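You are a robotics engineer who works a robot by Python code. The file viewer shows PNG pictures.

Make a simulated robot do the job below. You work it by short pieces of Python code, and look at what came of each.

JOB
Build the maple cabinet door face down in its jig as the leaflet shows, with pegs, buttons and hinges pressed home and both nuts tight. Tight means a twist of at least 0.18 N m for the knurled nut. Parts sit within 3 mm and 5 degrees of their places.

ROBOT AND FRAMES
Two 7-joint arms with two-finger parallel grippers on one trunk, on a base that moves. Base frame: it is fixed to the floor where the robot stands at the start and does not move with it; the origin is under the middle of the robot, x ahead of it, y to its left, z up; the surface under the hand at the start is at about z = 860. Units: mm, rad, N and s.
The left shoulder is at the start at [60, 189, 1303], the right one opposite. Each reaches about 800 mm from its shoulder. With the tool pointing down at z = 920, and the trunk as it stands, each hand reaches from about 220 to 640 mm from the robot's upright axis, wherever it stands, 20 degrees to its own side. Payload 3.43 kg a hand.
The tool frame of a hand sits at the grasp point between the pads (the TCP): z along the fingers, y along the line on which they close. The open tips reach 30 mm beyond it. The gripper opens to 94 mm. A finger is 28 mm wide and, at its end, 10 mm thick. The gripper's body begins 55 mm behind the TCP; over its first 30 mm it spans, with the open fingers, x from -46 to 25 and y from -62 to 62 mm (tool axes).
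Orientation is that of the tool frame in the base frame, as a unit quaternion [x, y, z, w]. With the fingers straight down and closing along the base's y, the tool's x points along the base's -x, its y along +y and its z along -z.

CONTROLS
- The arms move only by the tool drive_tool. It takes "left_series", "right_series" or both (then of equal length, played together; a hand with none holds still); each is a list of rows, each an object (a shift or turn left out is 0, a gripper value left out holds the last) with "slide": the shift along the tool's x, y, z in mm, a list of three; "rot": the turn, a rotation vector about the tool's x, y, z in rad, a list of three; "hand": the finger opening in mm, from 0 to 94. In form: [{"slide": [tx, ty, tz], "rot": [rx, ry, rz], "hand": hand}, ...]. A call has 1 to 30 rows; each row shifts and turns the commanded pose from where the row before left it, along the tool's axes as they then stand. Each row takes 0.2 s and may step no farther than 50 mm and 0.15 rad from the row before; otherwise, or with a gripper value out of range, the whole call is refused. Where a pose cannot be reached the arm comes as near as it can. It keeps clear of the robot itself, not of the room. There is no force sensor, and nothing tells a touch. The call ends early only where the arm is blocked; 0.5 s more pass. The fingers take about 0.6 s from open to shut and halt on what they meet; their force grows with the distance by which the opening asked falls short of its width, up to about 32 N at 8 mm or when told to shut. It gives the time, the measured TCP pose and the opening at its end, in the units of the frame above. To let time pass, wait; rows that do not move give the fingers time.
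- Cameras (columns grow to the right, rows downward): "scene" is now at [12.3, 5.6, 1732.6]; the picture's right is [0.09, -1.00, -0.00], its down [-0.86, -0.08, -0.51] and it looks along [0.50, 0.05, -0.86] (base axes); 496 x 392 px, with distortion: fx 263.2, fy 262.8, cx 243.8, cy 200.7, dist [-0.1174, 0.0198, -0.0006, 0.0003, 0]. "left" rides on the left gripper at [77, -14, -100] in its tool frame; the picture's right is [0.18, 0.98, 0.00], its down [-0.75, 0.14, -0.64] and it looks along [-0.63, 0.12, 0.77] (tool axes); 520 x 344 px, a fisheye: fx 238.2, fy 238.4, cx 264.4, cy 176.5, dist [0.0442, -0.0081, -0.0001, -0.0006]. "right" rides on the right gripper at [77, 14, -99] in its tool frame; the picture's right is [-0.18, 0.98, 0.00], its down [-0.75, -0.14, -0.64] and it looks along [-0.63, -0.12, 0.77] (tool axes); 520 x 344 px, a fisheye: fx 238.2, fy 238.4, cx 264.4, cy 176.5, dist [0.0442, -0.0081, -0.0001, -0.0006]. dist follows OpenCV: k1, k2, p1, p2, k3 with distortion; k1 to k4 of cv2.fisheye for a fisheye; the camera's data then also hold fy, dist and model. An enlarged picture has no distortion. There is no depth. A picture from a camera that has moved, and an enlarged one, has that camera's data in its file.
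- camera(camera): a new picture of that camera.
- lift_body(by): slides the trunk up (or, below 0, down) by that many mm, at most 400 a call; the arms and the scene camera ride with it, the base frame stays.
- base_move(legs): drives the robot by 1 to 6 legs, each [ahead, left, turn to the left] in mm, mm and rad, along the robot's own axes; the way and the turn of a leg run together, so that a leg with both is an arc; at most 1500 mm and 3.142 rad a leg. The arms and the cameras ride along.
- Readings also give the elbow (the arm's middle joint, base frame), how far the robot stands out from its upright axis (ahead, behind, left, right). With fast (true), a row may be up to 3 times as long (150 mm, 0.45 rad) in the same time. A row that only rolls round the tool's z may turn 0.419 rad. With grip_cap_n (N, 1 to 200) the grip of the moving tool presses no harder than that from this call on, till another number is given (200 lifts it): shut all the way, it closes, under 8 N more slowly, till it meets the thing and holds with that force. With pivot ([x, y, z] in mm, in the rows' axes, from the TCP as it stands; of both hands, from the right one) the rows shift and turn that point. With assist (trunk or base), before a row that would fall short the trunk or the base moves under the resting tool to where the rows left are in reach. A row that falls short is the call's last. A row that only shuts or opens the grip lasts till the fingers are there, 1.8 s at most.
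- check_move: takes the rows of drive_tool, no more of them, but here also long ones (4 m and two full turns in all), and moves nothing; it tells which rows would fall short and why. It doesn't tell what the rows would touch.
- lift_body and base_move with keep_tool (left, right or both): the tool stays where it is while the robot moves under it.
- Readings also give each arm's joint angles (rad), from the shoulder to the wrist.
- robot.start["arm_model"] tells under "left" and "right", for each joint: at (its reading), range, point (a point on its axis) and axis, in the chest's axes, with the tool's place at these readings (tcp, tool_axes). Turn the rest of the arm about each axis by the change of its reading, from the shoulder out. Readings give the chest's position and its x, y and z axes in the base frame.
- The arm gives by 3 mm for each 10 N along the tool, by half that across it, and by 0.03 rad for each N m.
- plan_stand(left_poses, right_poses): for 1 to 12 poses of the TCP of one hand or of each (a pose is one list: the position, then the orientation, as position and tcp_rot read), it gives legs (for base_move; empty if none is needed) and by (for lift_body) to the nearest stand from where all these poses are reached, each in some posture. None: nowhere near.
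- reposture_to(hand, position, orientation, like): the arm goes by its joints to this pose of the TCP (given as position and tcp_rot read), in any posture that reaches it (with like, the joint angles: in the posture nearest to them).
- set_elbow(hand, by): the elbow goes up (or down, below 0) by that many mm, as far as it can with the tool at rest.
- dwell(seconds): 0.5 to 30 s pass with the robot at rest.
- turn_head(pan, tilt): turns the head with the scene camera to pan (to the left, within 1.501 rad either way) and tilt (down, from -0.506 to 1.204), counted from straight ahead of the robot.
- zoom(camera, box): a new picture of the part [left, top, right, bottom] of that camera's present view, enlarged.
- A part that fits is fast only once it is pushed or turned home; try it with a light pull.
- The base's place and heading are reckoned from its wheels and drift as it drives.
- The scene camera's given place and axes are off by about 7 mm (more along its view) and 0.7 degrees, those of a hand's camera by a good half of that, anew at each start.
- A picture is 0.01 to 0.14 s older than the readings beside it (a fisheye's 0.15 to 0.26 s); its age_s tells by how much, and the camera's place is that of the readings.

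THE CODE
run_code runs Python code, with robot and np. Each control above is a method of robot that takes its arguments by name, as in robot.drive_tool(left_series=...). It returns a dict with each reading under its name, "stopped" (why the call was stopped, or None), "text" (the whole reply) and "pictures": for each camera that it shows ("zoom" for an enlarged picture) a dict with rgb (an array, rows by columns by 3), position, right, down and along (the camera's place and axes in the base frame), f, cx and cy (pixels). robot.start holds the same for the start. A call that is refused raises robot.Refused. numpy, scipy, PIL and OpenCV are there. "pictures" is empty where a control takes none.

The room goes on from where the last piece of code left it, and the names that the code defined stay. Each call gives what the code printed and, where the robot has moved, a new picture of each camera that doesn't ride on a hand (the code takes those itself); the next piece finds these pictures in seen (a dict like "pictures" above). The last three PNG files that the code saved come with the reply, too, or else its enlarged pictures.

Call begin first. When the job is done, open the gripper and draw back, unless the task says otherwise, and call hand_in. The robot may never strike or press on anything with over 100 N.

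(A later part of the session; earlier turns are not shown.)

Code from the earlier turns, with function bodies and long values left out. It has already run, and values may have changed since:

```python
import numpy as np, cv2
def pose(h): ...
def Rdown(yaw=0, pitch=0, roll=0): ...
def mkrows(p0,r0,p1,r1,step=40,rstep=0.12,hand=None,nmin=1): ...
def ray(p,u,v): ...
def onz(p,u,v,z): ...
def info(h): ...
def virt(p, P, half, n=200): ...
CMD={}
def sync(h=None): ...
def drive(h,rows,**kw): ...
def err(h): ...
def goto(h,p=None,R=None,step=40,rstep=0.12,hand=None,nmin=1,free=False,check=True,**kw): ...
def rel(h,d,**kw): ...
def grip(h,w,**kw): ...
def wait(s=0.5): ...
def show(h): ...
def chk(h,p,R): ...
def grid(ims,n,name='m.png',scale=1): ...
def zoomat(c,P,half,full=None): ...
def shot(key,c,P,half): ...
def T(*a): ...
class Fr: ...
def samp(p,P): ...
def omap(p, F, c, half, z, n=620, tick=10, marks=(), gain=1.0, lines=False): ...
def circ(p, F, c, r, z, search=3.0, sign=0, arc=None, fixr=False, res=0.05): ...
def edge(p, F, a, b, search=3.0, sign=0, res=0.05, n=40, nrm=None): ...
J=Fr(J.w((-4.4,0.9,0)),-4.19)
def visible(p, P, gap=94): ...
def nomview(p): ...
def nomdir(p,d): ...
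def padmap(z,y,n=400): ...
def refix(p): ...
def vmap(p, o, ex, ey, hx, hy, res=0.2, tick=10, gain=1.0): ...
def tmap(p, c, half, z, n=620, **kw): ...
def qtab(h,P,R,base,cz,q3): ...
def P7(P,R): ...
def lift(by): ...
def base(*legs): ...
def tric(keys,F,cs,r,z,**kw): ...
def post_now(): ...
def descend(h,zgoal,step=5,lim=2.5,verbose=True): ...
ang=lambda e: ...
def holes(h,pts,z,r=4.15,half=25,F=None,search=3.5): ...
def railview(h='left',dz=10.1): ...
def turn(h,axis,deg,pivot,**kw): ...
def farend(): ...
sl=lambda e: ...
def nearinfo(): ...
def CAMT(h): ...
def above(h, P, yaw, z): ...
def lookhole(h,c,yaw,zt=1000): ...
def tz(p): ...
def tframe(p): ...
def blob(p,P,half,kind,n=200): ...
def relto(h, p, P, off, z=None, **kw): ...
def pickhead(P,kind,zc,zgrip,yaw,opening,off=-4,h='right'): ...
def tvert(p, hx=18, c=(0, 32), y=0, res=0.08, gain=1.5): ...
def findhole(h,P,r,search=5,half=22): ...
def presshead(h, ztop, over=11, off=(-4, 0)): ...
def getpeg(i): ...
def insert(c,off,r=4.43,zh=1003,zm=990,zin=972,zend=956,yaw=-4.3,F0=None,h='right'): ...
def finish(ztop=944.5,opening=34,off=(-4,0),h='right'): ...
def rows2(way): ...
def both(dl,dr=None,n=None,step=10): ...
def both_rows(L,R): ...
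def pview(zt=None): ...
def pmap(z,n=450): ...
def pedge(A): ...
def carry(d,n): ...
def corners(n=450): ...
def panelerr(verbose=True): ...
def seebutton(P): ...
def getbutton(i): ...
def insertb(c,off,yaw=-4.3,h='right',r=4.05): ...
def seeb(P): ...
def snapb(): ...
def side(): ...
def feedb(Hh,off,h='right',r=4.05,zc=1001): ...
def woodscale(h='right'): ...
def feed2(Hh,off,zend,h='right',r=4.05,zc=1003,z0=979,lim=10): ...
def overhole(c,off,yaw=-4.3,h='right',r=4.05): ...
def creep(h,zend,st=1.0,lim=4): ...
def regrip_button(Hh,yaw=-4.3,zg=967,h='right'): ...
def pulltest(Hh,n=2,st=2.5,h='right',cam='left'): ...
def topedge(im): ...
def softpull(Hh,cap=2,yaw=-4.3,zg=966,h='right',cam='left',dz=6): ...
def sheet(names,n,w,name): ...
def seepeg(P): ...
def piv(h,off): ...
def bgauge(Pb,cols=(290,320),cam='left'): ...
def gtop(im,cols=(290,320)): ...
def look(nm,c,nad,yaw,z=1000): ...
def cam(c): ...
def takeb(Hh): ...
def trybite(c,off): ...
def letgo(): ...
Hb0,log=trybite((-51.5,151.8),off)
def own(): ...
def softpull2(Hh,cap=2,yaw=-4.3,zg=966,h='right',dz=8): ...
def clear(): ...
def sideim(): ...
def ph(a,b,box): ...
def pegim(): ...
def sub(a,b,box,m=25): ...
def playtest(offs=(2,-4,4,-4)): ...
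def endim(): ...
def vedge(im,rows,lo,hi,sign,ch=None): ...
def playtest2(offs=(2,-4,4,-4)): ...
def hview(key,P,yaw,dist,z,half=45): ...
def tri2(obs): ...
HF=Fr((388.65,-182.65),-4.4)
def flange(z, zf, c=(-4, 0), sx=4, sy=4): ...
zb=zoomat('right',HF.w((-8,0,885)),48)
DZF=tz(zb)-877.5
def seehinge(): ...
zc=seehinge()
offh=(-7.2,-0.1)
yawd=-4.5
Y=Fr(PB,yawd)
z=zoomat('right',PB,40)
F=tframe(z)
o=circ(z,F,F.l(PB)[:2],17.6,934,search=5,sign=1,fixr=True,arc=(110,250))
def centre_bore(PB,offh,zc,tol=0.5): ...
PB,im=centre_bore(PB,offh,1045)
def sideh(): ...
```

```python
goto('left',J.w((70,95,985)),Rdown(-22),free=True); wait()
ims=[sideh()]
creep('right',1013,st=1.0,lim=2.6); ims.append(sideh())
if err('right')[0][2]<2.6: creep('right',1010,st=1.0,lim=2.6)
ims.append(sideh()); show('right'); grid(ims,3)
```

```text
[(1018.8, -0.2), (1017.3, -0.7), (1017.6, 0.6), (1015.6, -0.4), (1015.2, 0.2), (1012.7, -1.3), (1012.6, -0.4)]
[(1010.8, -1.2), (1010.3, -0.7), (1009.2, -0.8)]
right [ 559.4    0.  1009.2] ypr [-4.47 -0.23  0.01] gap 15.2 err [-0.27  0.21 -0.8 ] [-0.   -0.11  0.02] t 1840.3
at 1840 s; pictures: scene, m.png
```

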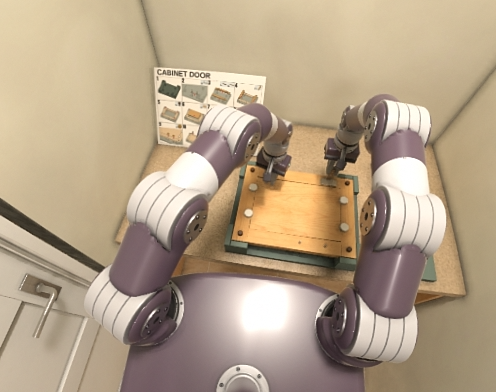

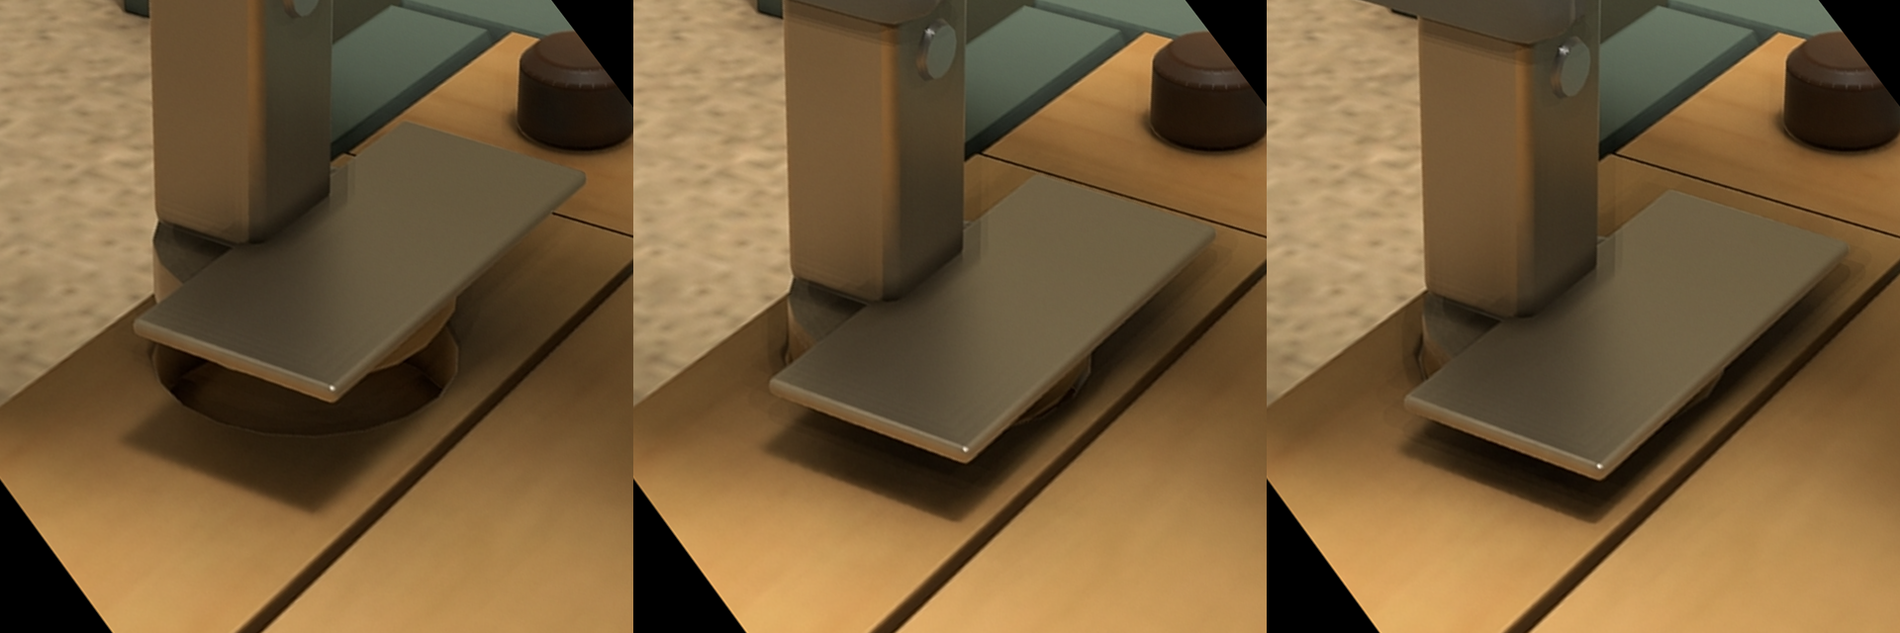

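```python
zl=zoomat('left',PB+[0,0,6],40); Vh=virt(zl,PB+[0,0,6],36,640); s=640/633.3
rim=np.array([onz(Vh,u*s,v*s,934)[:2] for u,v in [(153,372),(170,400),(215,424),(265,433),(320,436),(375,430),(425,412),(450,390),(459,358),(455,335)]])
from scipy.optimize import least_squares as lsq
r=lsq(lambda c:np.hypot(*(rim-c).T)-17.6,rim.mean(0)); cb=r.x; print(cb,np.round(r.fun,2))
B=Fr(cb,-4.7)
def cornerz(u,v,loc=(-21.0,27.8)):
    o,d=ray(Vh,u,v); Q=B.w((loc[0],loc[1],0)); t=(Q[:2]-o[:2])@d[:2]/(d[:2]@d[:2]); X=o+t*d; return np.round(X[2],2),np.round(np.hypot(*(X[:2]-Q[:2])),2)
for u,v in [(332,388),(965-633.3,449),(1599-1266.6,467)]: print(cornerz(u*s,v*s,(-20.5,27.3)))
```

```text
[553.72  -1.38] [ 0.34  0.56  0.21 -0.51 -0.45  0.    0.43  0.35 -0.03  0.22]
(np.float64(951.08), np.float64(0.1))
(np.float64(943.7), np.float64(0.11))
(np.float64(941.47), np.float64(0.03))
at 1840 s; pictures: 4005_zoom.png
```

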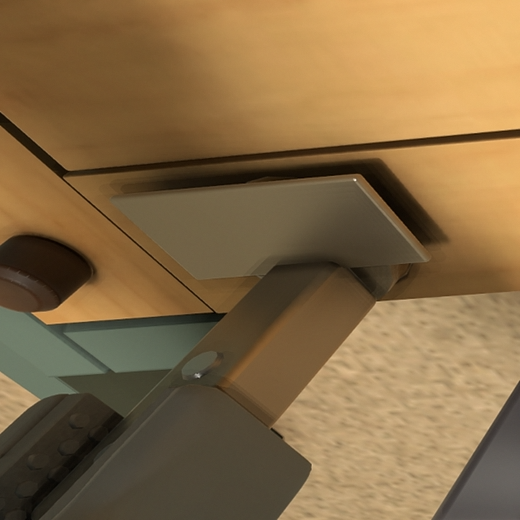

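```python
def flangegap():
    zl=zoomat('left',PB+[0,0,6],40); im=virt(zl,PB+[0,0,6],36,640)['rgb']; g=cv2.GaussianBlur(im.astype(np.float32).sum(2),(0,0),1.2)
    sub_=g[440:540,320:355]; i,j=np.unravel_index(sub_.argmax(),sub_.shape); return im,cornerz(320+j,440+i,(-20.5,27.3))
for k in range(3):
    im,(zc_,r_)=flangegap(); print(zc_-935.8,r_,pose('right')[0][2],err('right')[0])
    if zc_-935.8<4.3 or err('right')[0][2]>2.5: break
    rel('right',(0,0,-1),nmin=2); wait()
im,(zc_,r_)=flangegap(); print(zc_-935.8,r_,pose('right')[0][2],err('right')[0])
grid([im],1)
```

```text
5.790000000000077 0.02 1009.2 [-0.27  0.21 -0.8 ]
4.190000000000055 0.22 1008.5 [-0.47  0.11 -0.5 ]
4.190000000000055 0.22 1008.5 [-0.47  0.11 -0.5 ]
at 1841 s; pictures: scene, m.png
```

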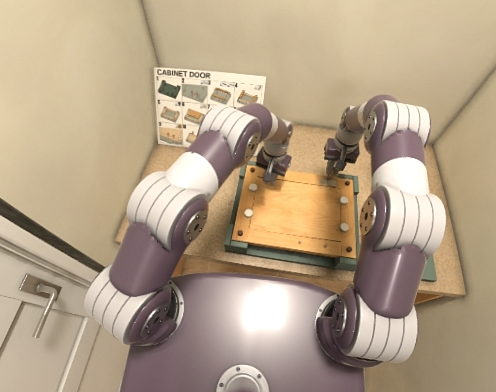

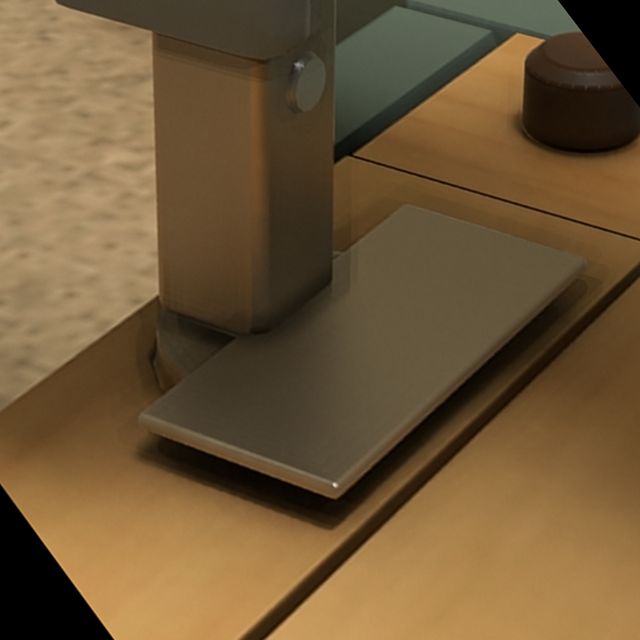

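```python
for k in range(7):
    rel('right',(0,0,-0.6),nmin=2); wait()
    im,(zc_,r_)=flangegap(); print(round(zc_-935.8,2),r_,pose('right')[0][2],err('right')[0])
    if zc_-935.8<2.9 or err('right')[0][2]>2.5: break
grid([im],1)
```

```text
3.7 0.09 1008.2 [-0.87  0.01 -0.2 ]
3.33 0.09 1008.2 [-1.17  0.21  0.4 ]
2.09 0.09 1006.6 [-0.97 -0.19 -0.6 ]
at 1845 s; pictures: scene, m.png
```

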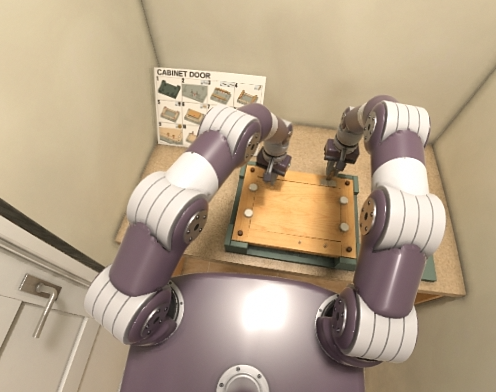

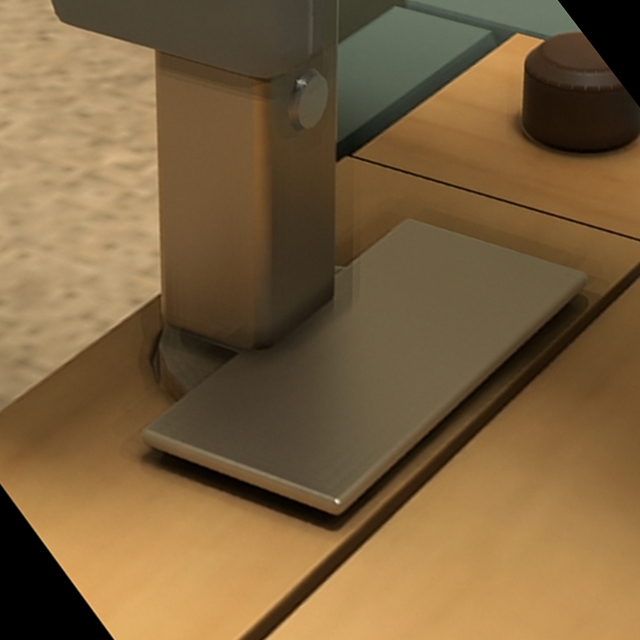

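```python
for k in range(3):
    rel('right',(0,0,3),nmin=2); wait(); print(pose('right')[0][2],err('right')[0])
rel('right',(0,0,10),step=5); goto('right',np.r_[CMD['right'][0][:2],1060],step=20,free=True)
goto('left',J.w((60,130,1040)),free=True); goto('left',[400,500,1070],Rdown(-30),free=True)
goto('right',HF.w((3.4,-0.8,1060)),Rdown(-4.4),free=True); goto('right',HF.w((3.4,-0.8,960)),step=20,free=True); wait(); show('right')
creep('right',946,st=2,lim=1.9)
z=seehinge(); grid([tmap(z,(-4,0),36,tz(z)-DZF,720,tick=5)],1)
```

```text
1009.4 [-0.57 -0.89 -0.8 ]
1013.9 [-0.37 -1.29  0.7 ]
1015.9 [ 0.43 -0.99 -0.3 ]
  note: off by [-4.8 -0.3  3.1] [0.14 0.08 0.34]
right [ 391.2 -186.1  961.1] ypr [-4.36 -0.11  0.  ] gap 15.2 err [-0.51 -1.59  0.71] [-0.   -0.05  0.02] t 1858.3
[(958.5, 0.1), (956.8, 0.4), (954.1, -0.3), (951.4, -1.0), (951.3, 0.9), (947.4, -1.0), (948.2, 1.8), (948.2, 2.2)]
at 1868 s; pictures: scene, m.png
```

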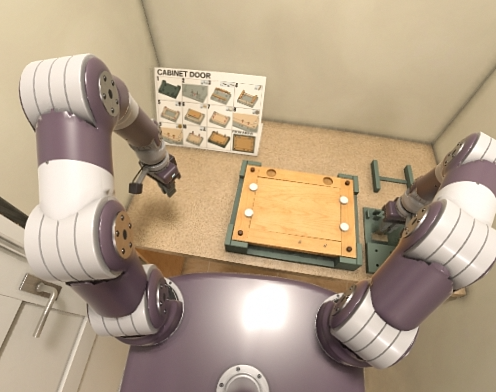

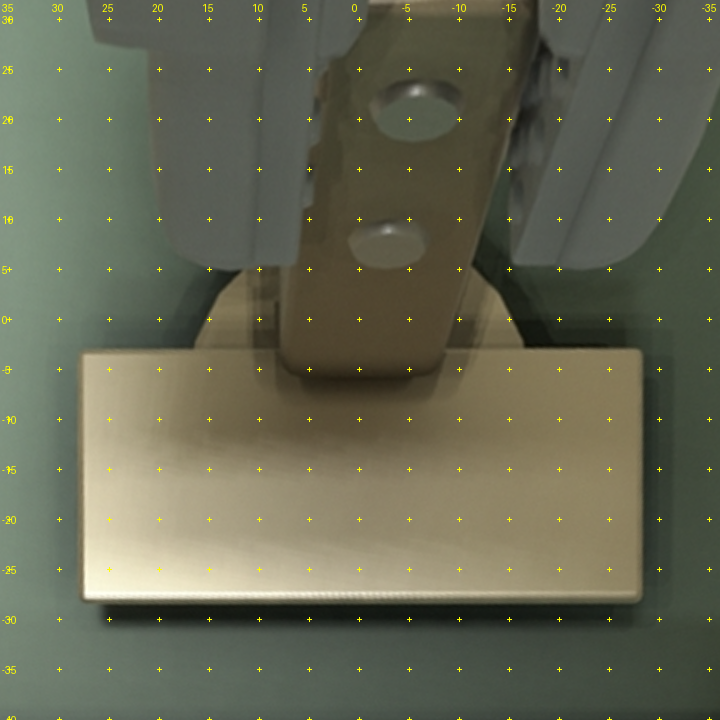

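```python
rel('right',(0,0,1.5),nmin=2); grip('right',40); wait(); goto('right',np.r_[CMD['right'][0][:2],1000],step=13,free=True); goto('right',[400,-190,1110],free=True); grip('right',94)
goto('left',[400,500,1120],Rdown(-45),free=True)
lift(-78); sync('left'); sync('right'); show('left'); show('right')
def graze(campos,yaw,pit=-25,h='left'):
    R=Rdown(yaw,pit); p=np.array(campos,float)-R.apply(CAMT(h)); print('tcp',p)
    goto(h,[p[0],p[1],990],R,free=True,hand=10); goto(h,p,R,step=15,free=True); wait(); info(h)
def gview(P,half=16,n=960,h='left',crop=(240,720)):
    z=zoomat(h,P,half+3); V=virt(z,P,half,n); return V,V['rgb'][crop[0]:crop[1]]
graze([322,490,964],-45)
V1,im1=gview(J.w((-122.5,166.8,938)),24)
grid([im1],1)
```

```text
chest [0.9, 244.5, 1189.3] None
left [ 399.2  497.2 1044.2] ypr [-45.13   0.36  -0.03] gap 9.1 err [0. 0. 0.] [0. 0. 0.] t 1876.6
right [ 397.1 -187.8 1031.2] ypr [-4.47  0.    0.11] gap 93.7 err [0. 0. 0.] [0. 0. 0.] t 1876.6
tcp [417.58 415.18 905.18]
   q [0.155, 0.068, 1.377, 1.344, 1.353, 0.36, -2.225] elbow [230.2, 459.6, 1334.5] chest [0.7, 245.7, 1189.9] out [456.0, 230.0, 282.0, 495.0]
at 1880 s; pictures: scene, m.png
```

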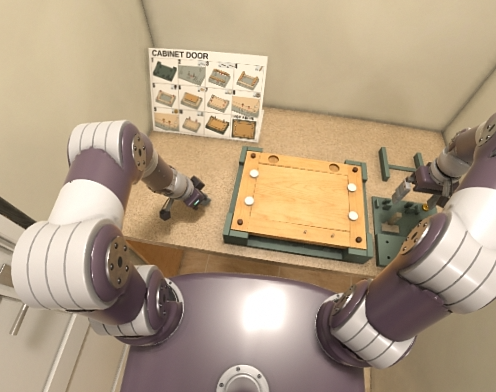

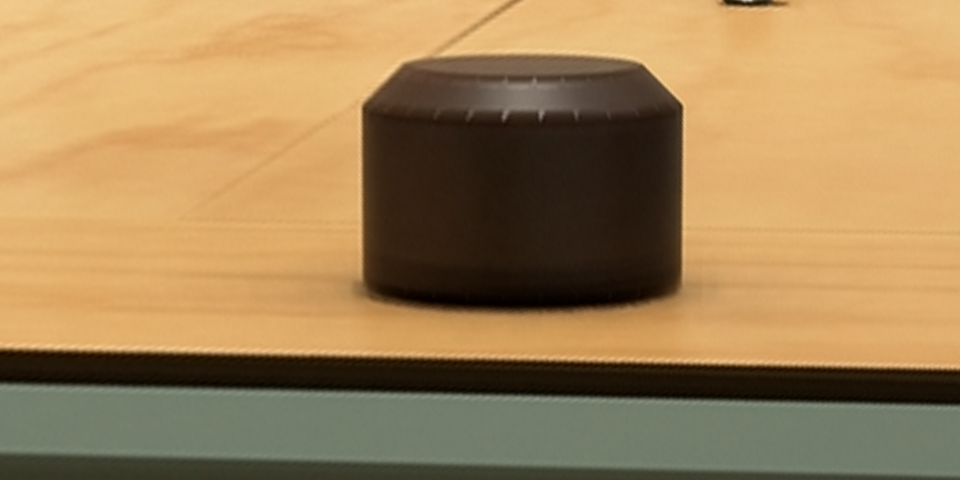

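```python
ims=[]
for c in [(-126,-168.7)]:
    try: V,im=gview(J.w((c[0],c[1],938)),32); ims.append(im)
    except Exception as e: print(e)
goto('left',np.r_[CMD['left'][0][:2],960],step=20,free=True)
graze([500,470,964],-27)
for c,hf in [((122,165),24),((118.5,-170.7),32)]:
    try: V,im=gview(J.w((c[0],c[1],938)),hf); ims.append(im)
    except Exception as e: print(e)
grid(ims,1)
```

```text
tcp [614.02 428.38 905.18]
   q [0.082, 0.901, 0.473, 1.131, 0.73, 0.337, -1.201] elbow [344.7, 456.4, 1284.9] chest [1.5, 246.0, 1192.6] out [643.0, 230.0, 283.0, 496.0]
-8.464285185978383 is not a number from 0 to 520
at 1885 s; pictures: scene, m.png
```

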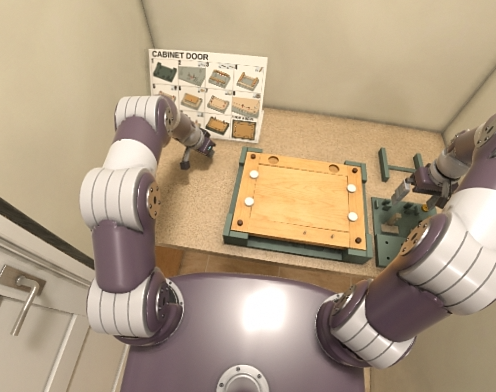

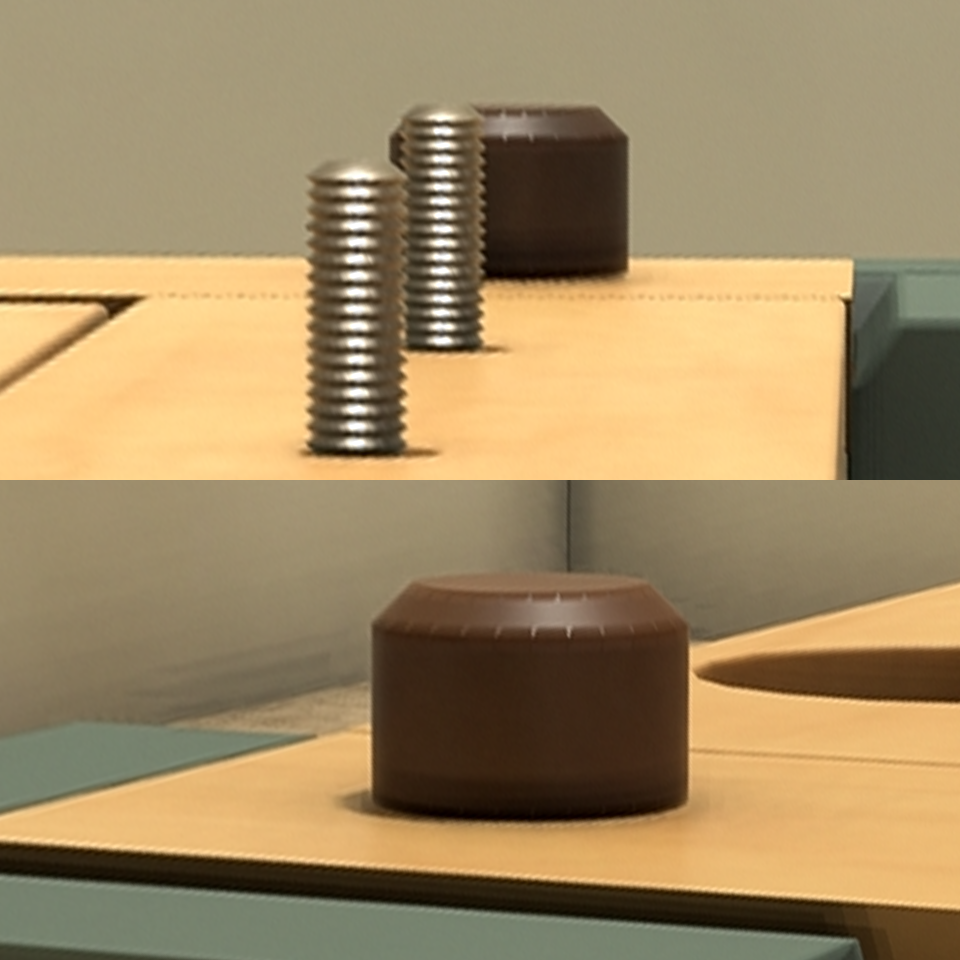

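```python
PF=J.w((122,165,938))
Vb,ib=gview(PF,24)
P=J.w((121.5,165.5,945))
print(chk('right',np.r_[P[:2],1000],Rdown(-4.3)))
goto('right',J.w((0,0,1020)),Rdown(-4.3),hand=30,free=True); goto('right',np.r_[P[:2]+[2,0],1003],free=True); wait(); info('right')
z=zoomat('right',P,22); F=tframe(z); o=circ(z,F,F.l(P)[:2],8,943.2,search=4,sign=-1,arc=(-70,70),fixr=True); o2=circ(z,F,F.l(P)[:2],8,943.2,search=4,sign=1,arc=(-70,70),fixr=True); print(o,o2)
grid([tmap(z,(-2,0),18,943.2,500,tick=5)],1)
```

```text
right hand would fall short: row 5 (row 5: joint 6 at its end (1 is at the shoulder); short by 42.0 mm and 0.0 rad; the last pose is in reach with the trunk moved by 100.0 mm; with assist the robot looks for a place from which the rows are in reach)
Traceback (most recent call last):
  File "code197", line 6, in <module>
    goto('right',J.w((0,0,1020)),Rdown(-4.3),hand=30,free=True); goto('right',np.r_[P[:2]+[2,0],1003],free=True); wait(); info('right')
                                                                 ~~~~^^^^^^^^^^^^^^^^^^^^^^^^^^^^^^^^^^^^^^^^^^^
RuntimeError: right hand would fall short: row 6 (row 6: joint 6 at its end (1 is at the shoulder); short by 34.0 mm and 0.0 rad; the last pose is in reach with the trunk moved by 100.0 mm; with assist the robot looks for a place from which the rows are in reach)
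at 1887 s; pictures: scene, 4099_zoom.png
```

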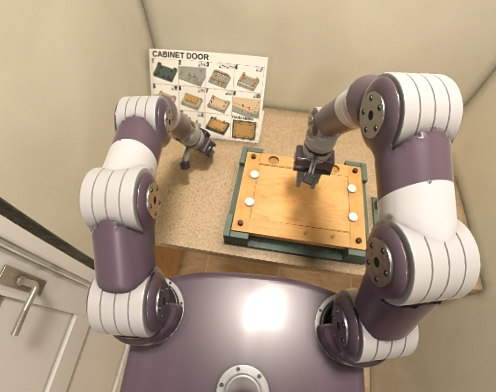

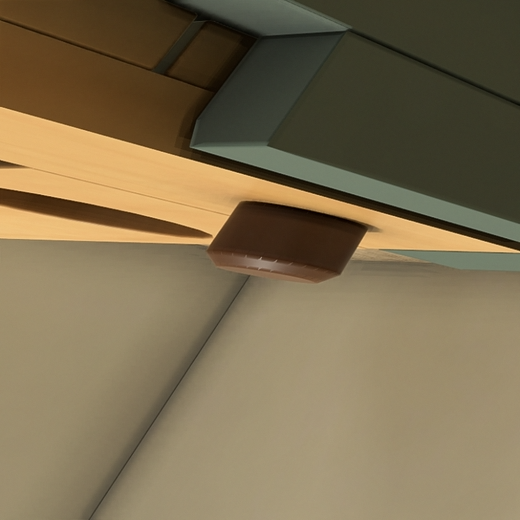

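```python
pL=CMD['left'][0].copy()
lift(60); sync('left'); sync('right')
goto('left',pL,Rdown(-27,-25),step=15,free=True); wait(); info('left')
goto('right',J.w((0,0,1010)),Rdown(-4.3),free=True); goto('right',np.r_[P[:2]+[2,0],1000],free=True); wait(); info('right')
z=zoomat('right',P,22); F=tframe(z); o=circ(z,F,F.l(P)[:2],8,943.2,search=4,sign=1,arc=(-70,70),fixr=True); print(o)
Vb,ib=gview(PF,24)
grid([tmap(z,(-2,0),18,943.2,480,tick=5,marks=[(o[0],o[1],8)]),ib[:,240:720]],2)
```

```text
chest [1.6, 246.6, 1251.7] None
   q [0.079, 1.047, 0.51, 1.0, 0.845, 0.297, -1.319] elbow [353.4, 455.8, 1299.8] chest [1.6, 246.6, 1251.7] out [642.0, 230.0, 282.0, 263.0]
  note: off by [-4.42 -5.8   0.7 ] [-0.   -0.04 -0.11]
   q [-0.387, 1.19, 0.141, 0.855, -0.002, 0.955, 0.457] elbow [347.1, 172.6, 1333.3] chest [2.4, 247.8, 1271.7] out [642.0, 230.0, 283.0, 273.0]
[4.04 4.5  8.   0.09 0.86]
at 1895 s; pictures: scene, m.png
```

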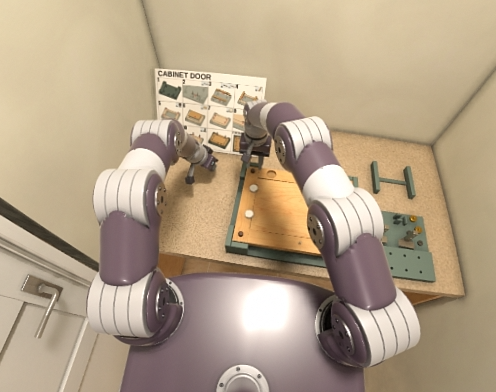

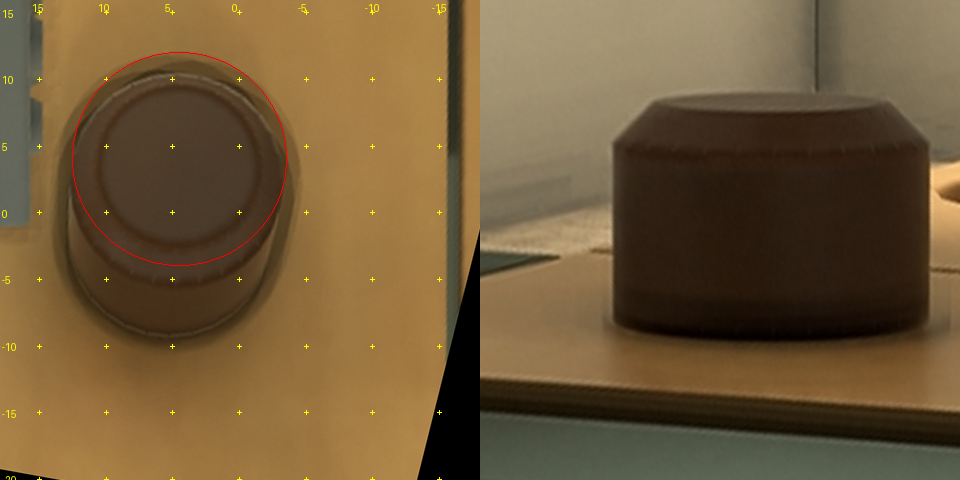

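```python
grip('right',0); Q=F.w((2.6,4.5,945)); print(Q,CMD['right'][0],pose('right')[0])
goto('right',np.r_[Q[:2],983],step=6,free=True); wait(); show('right'); info('right')
def hedge(im,cols,lo,hi,sign):
    g=np.log(im[:,cols[0]:cols[1]].astype(float).sum(2)+20).mean(1); d=np.gradient(g)*sign
    i=lo+np.argmax(d[lo:hi]); w=d[i-4:i+5].clip(0); return round(float((w*np.arange(i-4,i+5)).sum()/w.sum()),1)
def pegmeas():
    V,im=gview(PF,24); b=hedge(im,(510,550),300,365,1); r=hedge(im,(520,540),b.__int__()+25,b.__int__()+90,-1); return im,(b,r,round((r-b)*0.05,2))
i0,m=pegmeas(); print('before',m)
for zc in (976,972,968,964,960):
    p_,r_=CMD['right']; drive('right',mkrows(p_,r_,np.r_[p_[:2],zc],r_,step=2,nmin=2)); wait(); i1,m=pegmeas(); print(pose('right')[0],err('right')[0],m)
    if err('right')[0][2]>14.5: break
rel('right',(0,0,990-CMD['right'][0][2]),step=5); wait(); i2,m=pegmeas(); print('after',m)
grid([i0,i1,i2],1)
```

```text
[574.36 266.91 945.  ] [ 575.67  266.17 1000.25] [ 572.7  263.4 1001.2]
  note: off by [-3.66 -3.91  0.2 ] [-0.11  0.09 -0.07]
right [570.7 263.  983.2] ypr [-4.47  0.11 -0.  ] gap 0.0 err [-2.38 -2.54  0.13] [ 0.04  0.06 -0.05] t 1896.7
   q [-0.391, 1.236, 0.14, 0.826, -0.002, 0.941, 0.461] elbow [348.5, 175.4, 1320.0] chest [2.4, 247.8, 1271.7] out [642.0, 230.0, 283.0, 273.0]
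before (339.2, 397.0, 2.89)
[571.6 264.7 974.3] [-1.48 -0.84 -1.7 ] (333.1, 392.1, 2.95)
[571.5 264.6 974.2] [-1.58 -0.94  2.2 ] (333.8, 392.5, 2.93)
[571.5 264.6 974.1] [-1.58 -0.94  6.1 ] (335.2, 394.4, 2.96)
[571.4 264.6 974. ] [-1.68 -0.94 10.  ] (323.3, 382.0, 2.93)
[571.4 264.6 973.9] [-1.68 -0.94 13.9 ] (318.8, 381.6, 3.14)
after (336.3, 397.4, 3.05)
at 1905 s; pictures: scene, m.png
```

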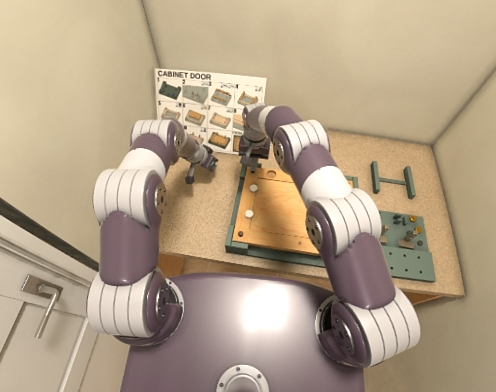

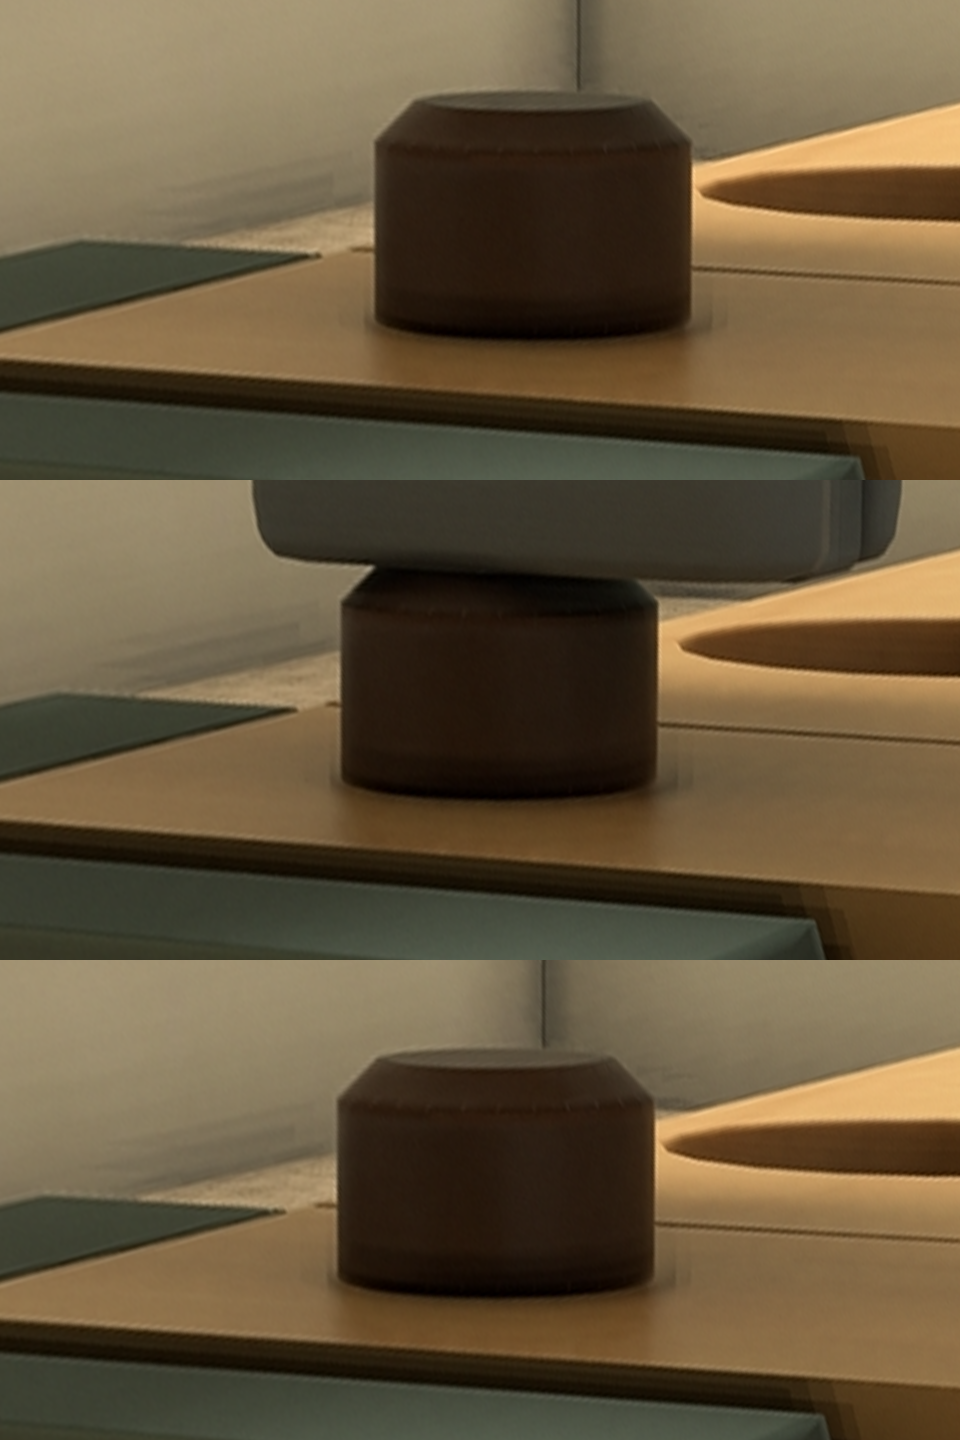

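```python
goto('left',np.r_[CMD['left'][0][:2]+[-30,10],1000],step=20,free=True); goto('left',[450,480,1060],Rdown(-20),free=True); goto('left',[350,520,1070],Rdown(0),hand=94,free=True)
goto('right',J.w((60,100,1010)),free=True)
def pressat(P,ztop,give,yaw=-4.3,dwell=1.0):
    goto('right',np.r_[CMD['right'][0][:2],max(1000,CMD['right'][0][2])],free=True)
    goto('right',np.r_[P[:2],1000],Rdown(yaw),hand=0,free=True); goto('right',np.r_[P[:2],ztop+34],step=9,free=True); wait()
    log=[]
    for k in range(9):
        p_,r_=CMD['right']; drive('right',mkrows(p_,r_,p_-[0,0,3],r_,step=2,nmin=2)); wait(); e=err('right')[0][2]; log.append((float(pose('right')[0][2]),round(float(e),1)))
        if e>give-1.5: break
    wait(dwell); print(np.round(J.l(P)[:2]),log,float(pose('right')[0][2]))
    rel('right',(0,0,ztop+33-CMD['right'][0][2]),step=5); goto('right',np.r_[CMD['right'][0][:2],1000],step=13,free=True)
for c in [(-122.5,166.8),(-126,-168.7),(118.5,-170.7)]:
    pressat(J.w((c[0],c[1],945)),945,14)
for c in [(75,-110),(-75,-110),(-75,110),(75,110)]:
    pressat(J.w((c[0],c[1],934)),934,6)
```

```text
[-122.  167.] [(975.1, -0.4), (974.9, 2.4), (974.7, 5.2), (974.6, 8.1), (975.5, 12.0), (975.5, 15.0)] 975.5
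[-126. -169.] [(976.2, 0.7), (975.8, 3.3), (975.4, 5.9), (975.3, 8.8), (975.2, 11.7), (975.2, 14.7)] 975.2
[ 118. -171.] [(976.5, 0.7), (975.8, 3.0), (975.3, 5.5), (974.0, 7.2), (973.9, 10.1), (973.9, 13.1)] 973.9
[  75. -110.] [(964.4, -0.6), (964.5, 2.5), (964.5, 5.5)] 964.5
[ -75. -110.] [(965.2, -0.0), (963.5, 1.3), (963.5, 4.3), (963.5, 7.3)] 963.5
[-75. 110.] [(964.8, -0.5), (964.4, 2.1), (964.4, 5.1)] 964.4
[ 75. 110.] [(966.2, 0.8), (963.5, 1.1), (963.4, 4.0), (963.4, 7.0)] 963.4
at 1996 s; pictures: scene
```

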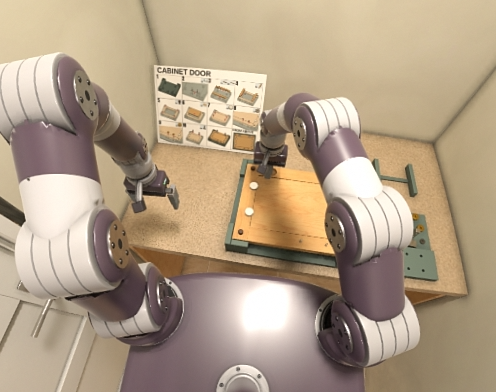

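```python
goto('right',J.w((0,100,1015)),free=True); grip('right',40)
off=takeb(Hb0)
Hb0,log=trybite((-51.5,151.8),off)
grid([own()],1)
```

```text
[-3.65 -0.67 14.    0.02  1.  ]
[-3.12 -0.22 14.    0.    1.  ]
right [404.1 266.5 965.8] ypr [-4.36  0.12  0.11] gap 26.6 err [-0.99 -0.04 -0.7 ] [ 0.01  0.07 -0.29] t 2005.2
held at [-2.85  0.06 14.    0.01  1.  ]
right [ 403.6  267.  1014. ] ypr [-4.36 -0.33  0.36] gap 26.6 err [-0.56  0.09 -0.65] [ 0.26 -0.23 -0.04] t 2008.9
   q [-0.552, 0.548, 0.522, 1.56, 0.002, 0.503, 0.62] elbow [261.6, 181.4, 1439.3] chest [1.2, 247.1, 1259.6] out [458.0, 230.0, 338.0, 278.0]
hole [-2.18  0.34  4.05  0.04  1.  ]
in J [-51.15 151.94 934.  ]
  hole [-3.6  -0.78  4.05  0.    1.  ]
  hole [-3.66  0.83  4.05  0.    1.  ]
  hole [-2.38  0.38  4.05  0.    1.  ]
  hole [-2.37  0.35  4.05  0.    1.  ]
  hole [-3.15 -0.63  4.05  0.01  1.  ]
[(975.8, -0.7), (975.3, 0.3), (973.2, -0.3), (971.5, -0.5), (970.9, 0.4), (968.7, -0.3), (968.2, 0.7), (965.9, -0.1), (965.9, 1.4), (965.9, 2.9), (965.9, 4.4), (965.9, 5.9), (965.9, 7.4), (965.8, 8.8)]
at 2032 s; pictures: scene, m.png
```

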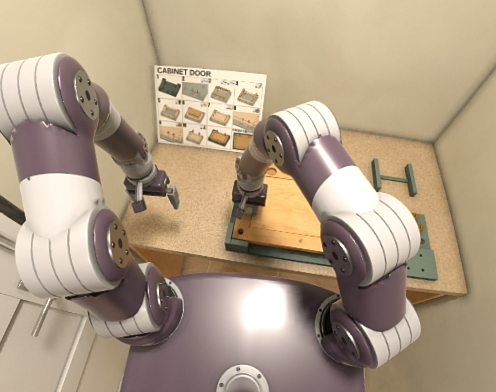

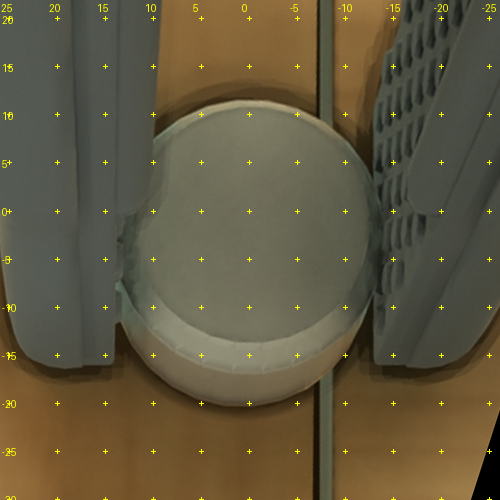

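```python
def breakaway(Pb,n=7,st=0.8):
    def g():
        im=virt(zoomat('left',Pb,34),Pb,30,536)['rgb']; return im
    e=err('right')[0][2]; zc=pose('right')[0][2]
    rel('right',(0,0,e-2.5),step=2); wait(); i0=g(); out=[]; z0=CMD['right'][0][2]
    def sh(a,b,box):
        r=sub(a,b,box,m=45); return round(-r[1]/0.075*0.112,2),r[2]
    for k in range(n):
        rel('right',(0,0,st),nmin=2); wait(); i1=g(); out.append((round(CMD['right'][0][2]-zc,1),sh(i0,i1,BOX)))
        if out[-1][1][0]>2: break
    print(out); return i0,i1
goto('left',[400,470,1000],Rdown(-35),hand=10,free=True); wait()
Pb=np.r_[Hb0[:2],938]; BOX=(320,170,420,330)
i0,i1=breakaway(Pb,n=9); grid([i0,i1],2)
```

```text
[(np.float64(-1.7), (np.float64(0.07), np.float64(0.99))), (np.float64(-0.9), (np.float64(0.1), np.float64(0.98))), (np.float64(-0.1), (np.float64(0.1), np.float64(0.98))), (np.float64(0.7), (np.float64(0.06), np.float64(0.98))), (np.float64(1.5), (np.float64(0.15), np.float64(0.98))), (np.float64(2.3), (np.float64(0.18), np.float64(0.98))), (np.float64(3.1), (np.float64(2.93), np.float64(0.74)))]
at 2043 s; pictures: scene, m.png
```

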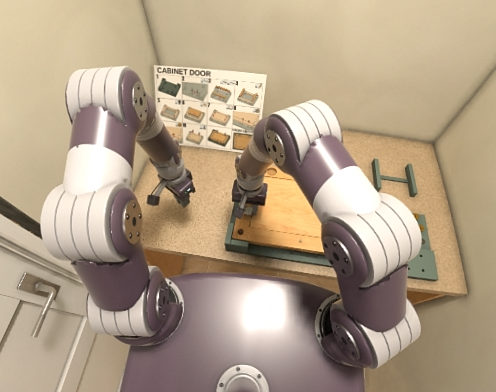

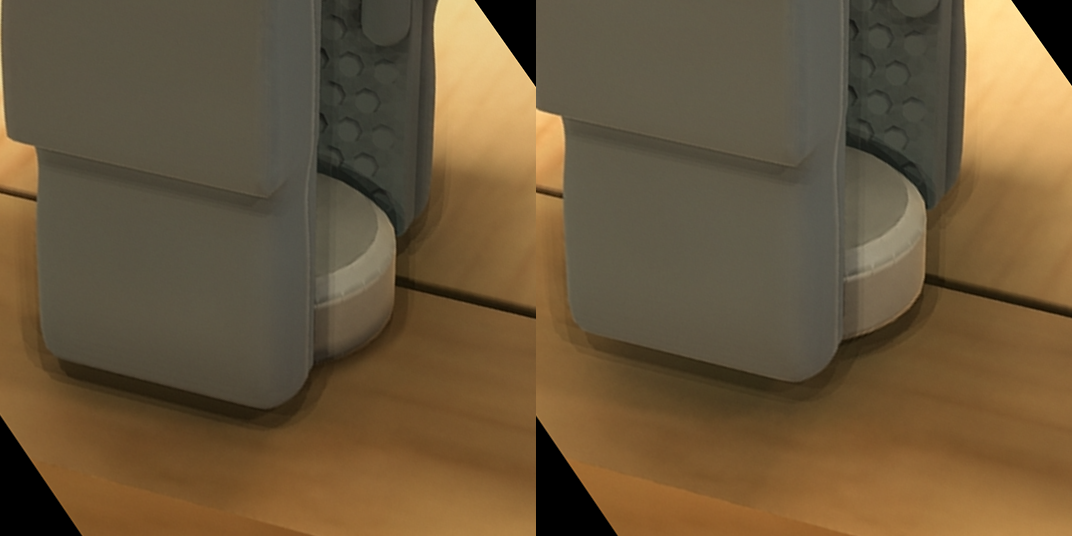

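```python
REF=i0
def hgt():
    im=virt(zoomat('left',Pb,34),Pb,30,536)['rgb']; r=sub(REF,im,(325,200,405,330),m=70); return round(-r[1]/0.075*0.112/0.85,2)
def path(steps):
    out=[]
    for d in steps:
        rel('right',(0,0,d),nmin=2); wait(); out.append((round(CMD['right'][0][2]-965.8,1),float(hgt())))
    print([(float(a),b) for a,b in out])
print('free: up then down then up'); path([1.6,1.0,-1,-1,-1,-1]); path([0.8]*5)
print('touch'); path([-1]*7); path([0.8]*7)
```

```text
free: up then down then up
[(4.7, 4.34), (5.7, 5.78), (4.7, 5.83), (3.7, 3.74), (2.7, 2.81), (1.7, 2.14)]
[(2.5, 3.44), (3.3, 3.69), (4.1, 3.57), (4.9, 4.52), (5.7, 5.96)]
touch
[(4.7, 5.97), (3.7, 5.27), (2.7, 3.87), (1.7, 2.07), (0.7, 1.42), (-0.3, 0.25), (-1.3, -0.33)]
[(-0.5, -0.25), (0.3, -0.02), (1.1, 1.32), (1.9, 2.18), (2.7, 2.2), (3.5, 3.36), (4.3, 4.46)]
at 2070 s; pictures: scene, 4503_zoom.png, 4507_zoom.png, 4511_zoom.png
```

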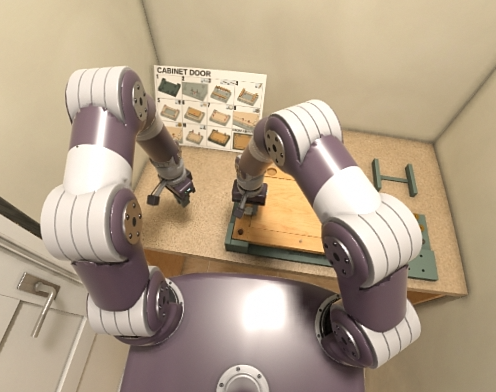

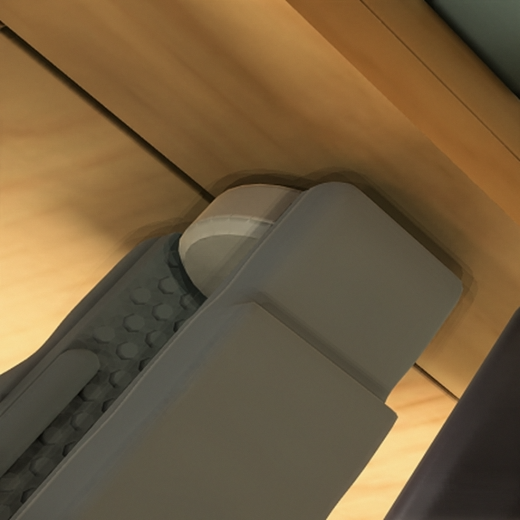

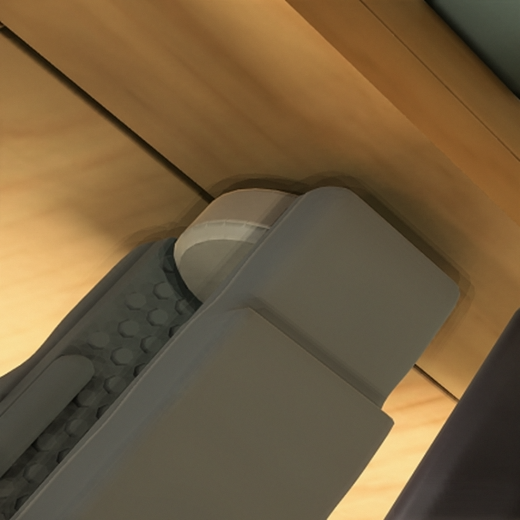

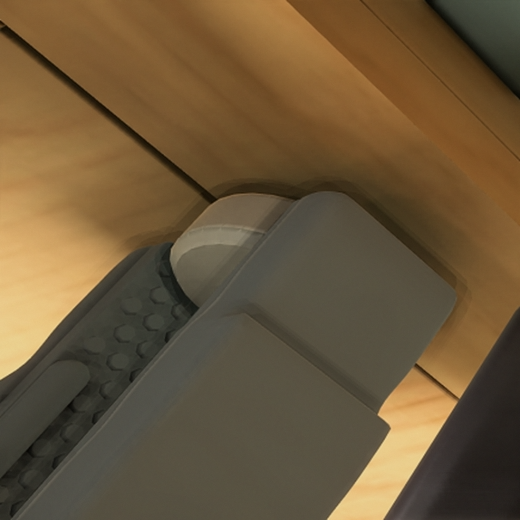

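```python
print('press 30 N'); path([-2]*2+[-3]*3); wait(1.0); path([3,3,1.5]); path([0.7]*9)
print('touch'); path([-2,-2,-1.5,-1]); path([0.7]*7)
print('press 15 N'); path([-2]*4); wait(1.0); path([2.5]); path([0.7]*9)
grid([np.zeros((10,10,3),np.uint8)],1)
```

```text
press 30 N
  note: off by [ 0.81 -0.62  5.5 ] [ 0.03 -0.11 -0.04]
  note: off by [ 0.81 -0.62  8.4 ] [ 0.03 -0.11 -0.04]
[(2.3, 2.62), (0.3, 0.28), (-2.7, 0.09), (-5.7, 0.02), (-8.7, 1.07)]
  note: off by [ 0.81 -0.62  5.4 ] [ 0.03 -0.11 -0.04]
[(-5.7, 0.35), (-2.7, 0.4), (-1.2, 1.12)]
[(-0.5, 1.19), (0.2, 1.19), (0.9, 1.32), (1.6, 1.21), (2.3, 1.32), (3.0, 4.48), (3.7, 4.16), (4.4, 4.76), (5.1, 6.48)]
touch
[(3.1, 4.25), (1.1, 2.53), (-0.4, 1.11), (-1.4, 1.07)]
  note: off by [ 0.51 -1.72 -3.7 ] [-0.08  0.12  0.08]
[(-0.7, 1.11), (-0.0, 1.12), (0.7, 1.14), (1.4, 1.18), (2.1, 1.02), (2.8, 1.3), (3.5, 1.69)]
press 15 N
  note: off by [ 0.01 -0.72  4.5 ] [-0.08  0.01  0.08]
[(1.5, 1.09), (-0.5, 1.04), (-2.5, 1.07), (-4.5, -0.04)]
[(-2.0, -0.02)]
[(-1.3, 0.02), (-0.6, 0.7), (0.1, 0.67), (0.8, 0.7), (1.5, 0.67), (2.2, 0.69), (2.9, 0.76), (3.6, 0.76), (4.3, 0.97)]
at 2118 s; pictures: scene, m.png
```

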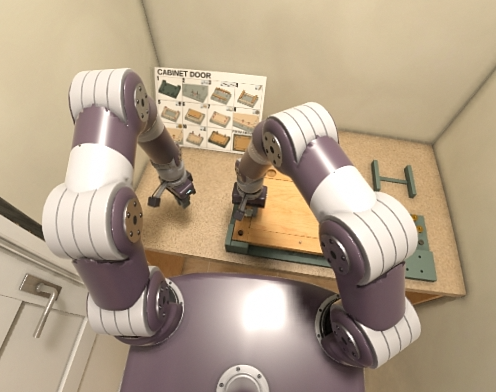

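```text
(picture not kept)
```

```python
path([-3,-3,-3,-2]); wait(1.0); path([3,2.5])
grip('right',40); wait(); goto('right',np.r_[CMD['right'][0][:2],1020],step=15,free=True); goto('right',J.w((-25,-100,1020)),free=True)
goto('left',[470,440,1000],Rdown(-45),free=True)
graze([394,496,964],-45)
Vg,ig=gview(np.r_[Hb0[:2],936],24,crop=(200,760)); grid([ig],1)
```

```text
note: off by [ 0.21 -0.72  4.7 ] [0.03 0.   0.08]
  note: off by [ 0.11 -0.72  6.7 ] [0.03 0.   0.08]
[(1.3, -0.4), (-1.7, -0.47), (-4.7, 1.56), (-6.7, 1.55)]
[(-3.7, 1.41), (-1.2, 0.95)]
tcp [489.58 421.18 905.18]
   q [0.138, 0.548, 1.19, 1.011, 1.251, 0.36, -2.103] elbow [294.3, 465.3, 1327.8] chest [1.9, 246.7, 1252.4] out [522.0, 230.0, 290.0, 281.0]
at 2135 s; pictures: scene, m.png
```

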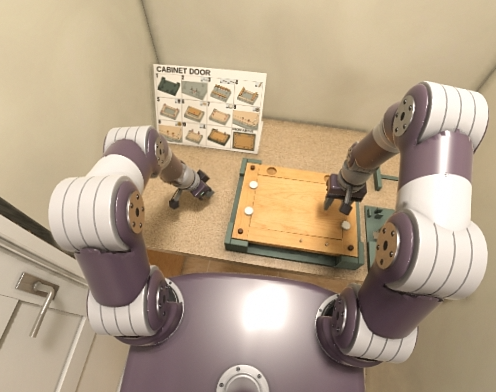

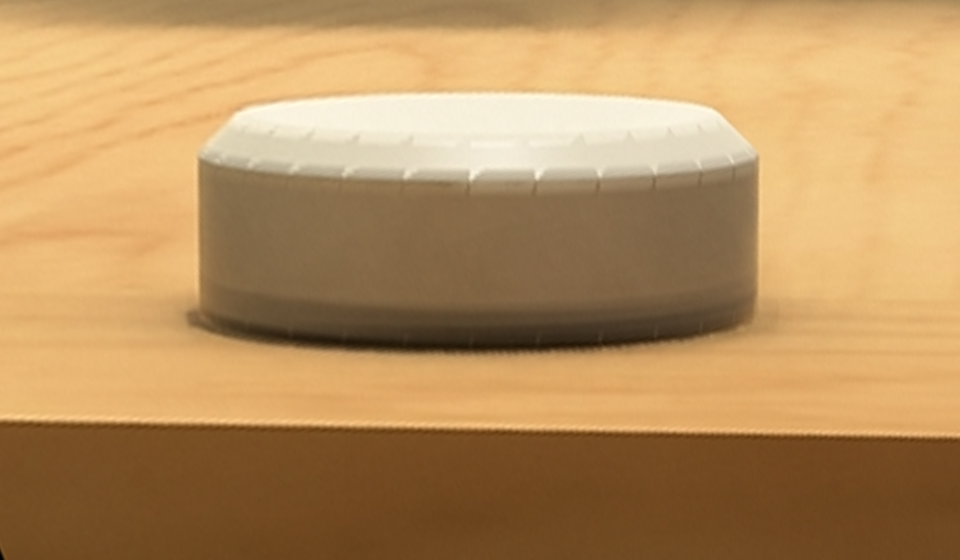

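```python
P=np.r_[Hb0[:2],942]
goto('right',np.r_[P[:2]+[0,-60],1015],Rdown(45),free=True); goto('right',np.r_[P[:2],1015],Rdown(85.7),hand=40,free=True); goto('right',np.r_[P[:2],990],step=12,free=True); wait()
z,P,o=seeb(P); relto('right',z,P,(0,0),978,step=6); wait()
z,P,o=seeb(P); relto('right',z,P,(0,0),967,step=6); wait()
for k in range(4):
    z,P,o=seeb(P); print(o)
    if abs(o[1])<0.35: break
    relto('right',z,P,(o[0],0)); wait()
Vg,ia=gview(np.r_[Hb0[:2],936],24,crop=(100,760))
grip('right',0); wait(); show('right')
Vg,ig=gview(np.r_[Hb0[:2],936],24,crop=(100,760)); grid([ia,ig],2)
```

```text
[-0.29 -0.1  14.    0.01  1.  ]
right [400.6 267.9 968.5] ypr [85.7  -0.24  0.09] gap 26.2 err [-0.78  0.55  1.5 ] [0.38 0.02 0.03] t 2143.4
at 2143 s; pictures: scene, m.png
```

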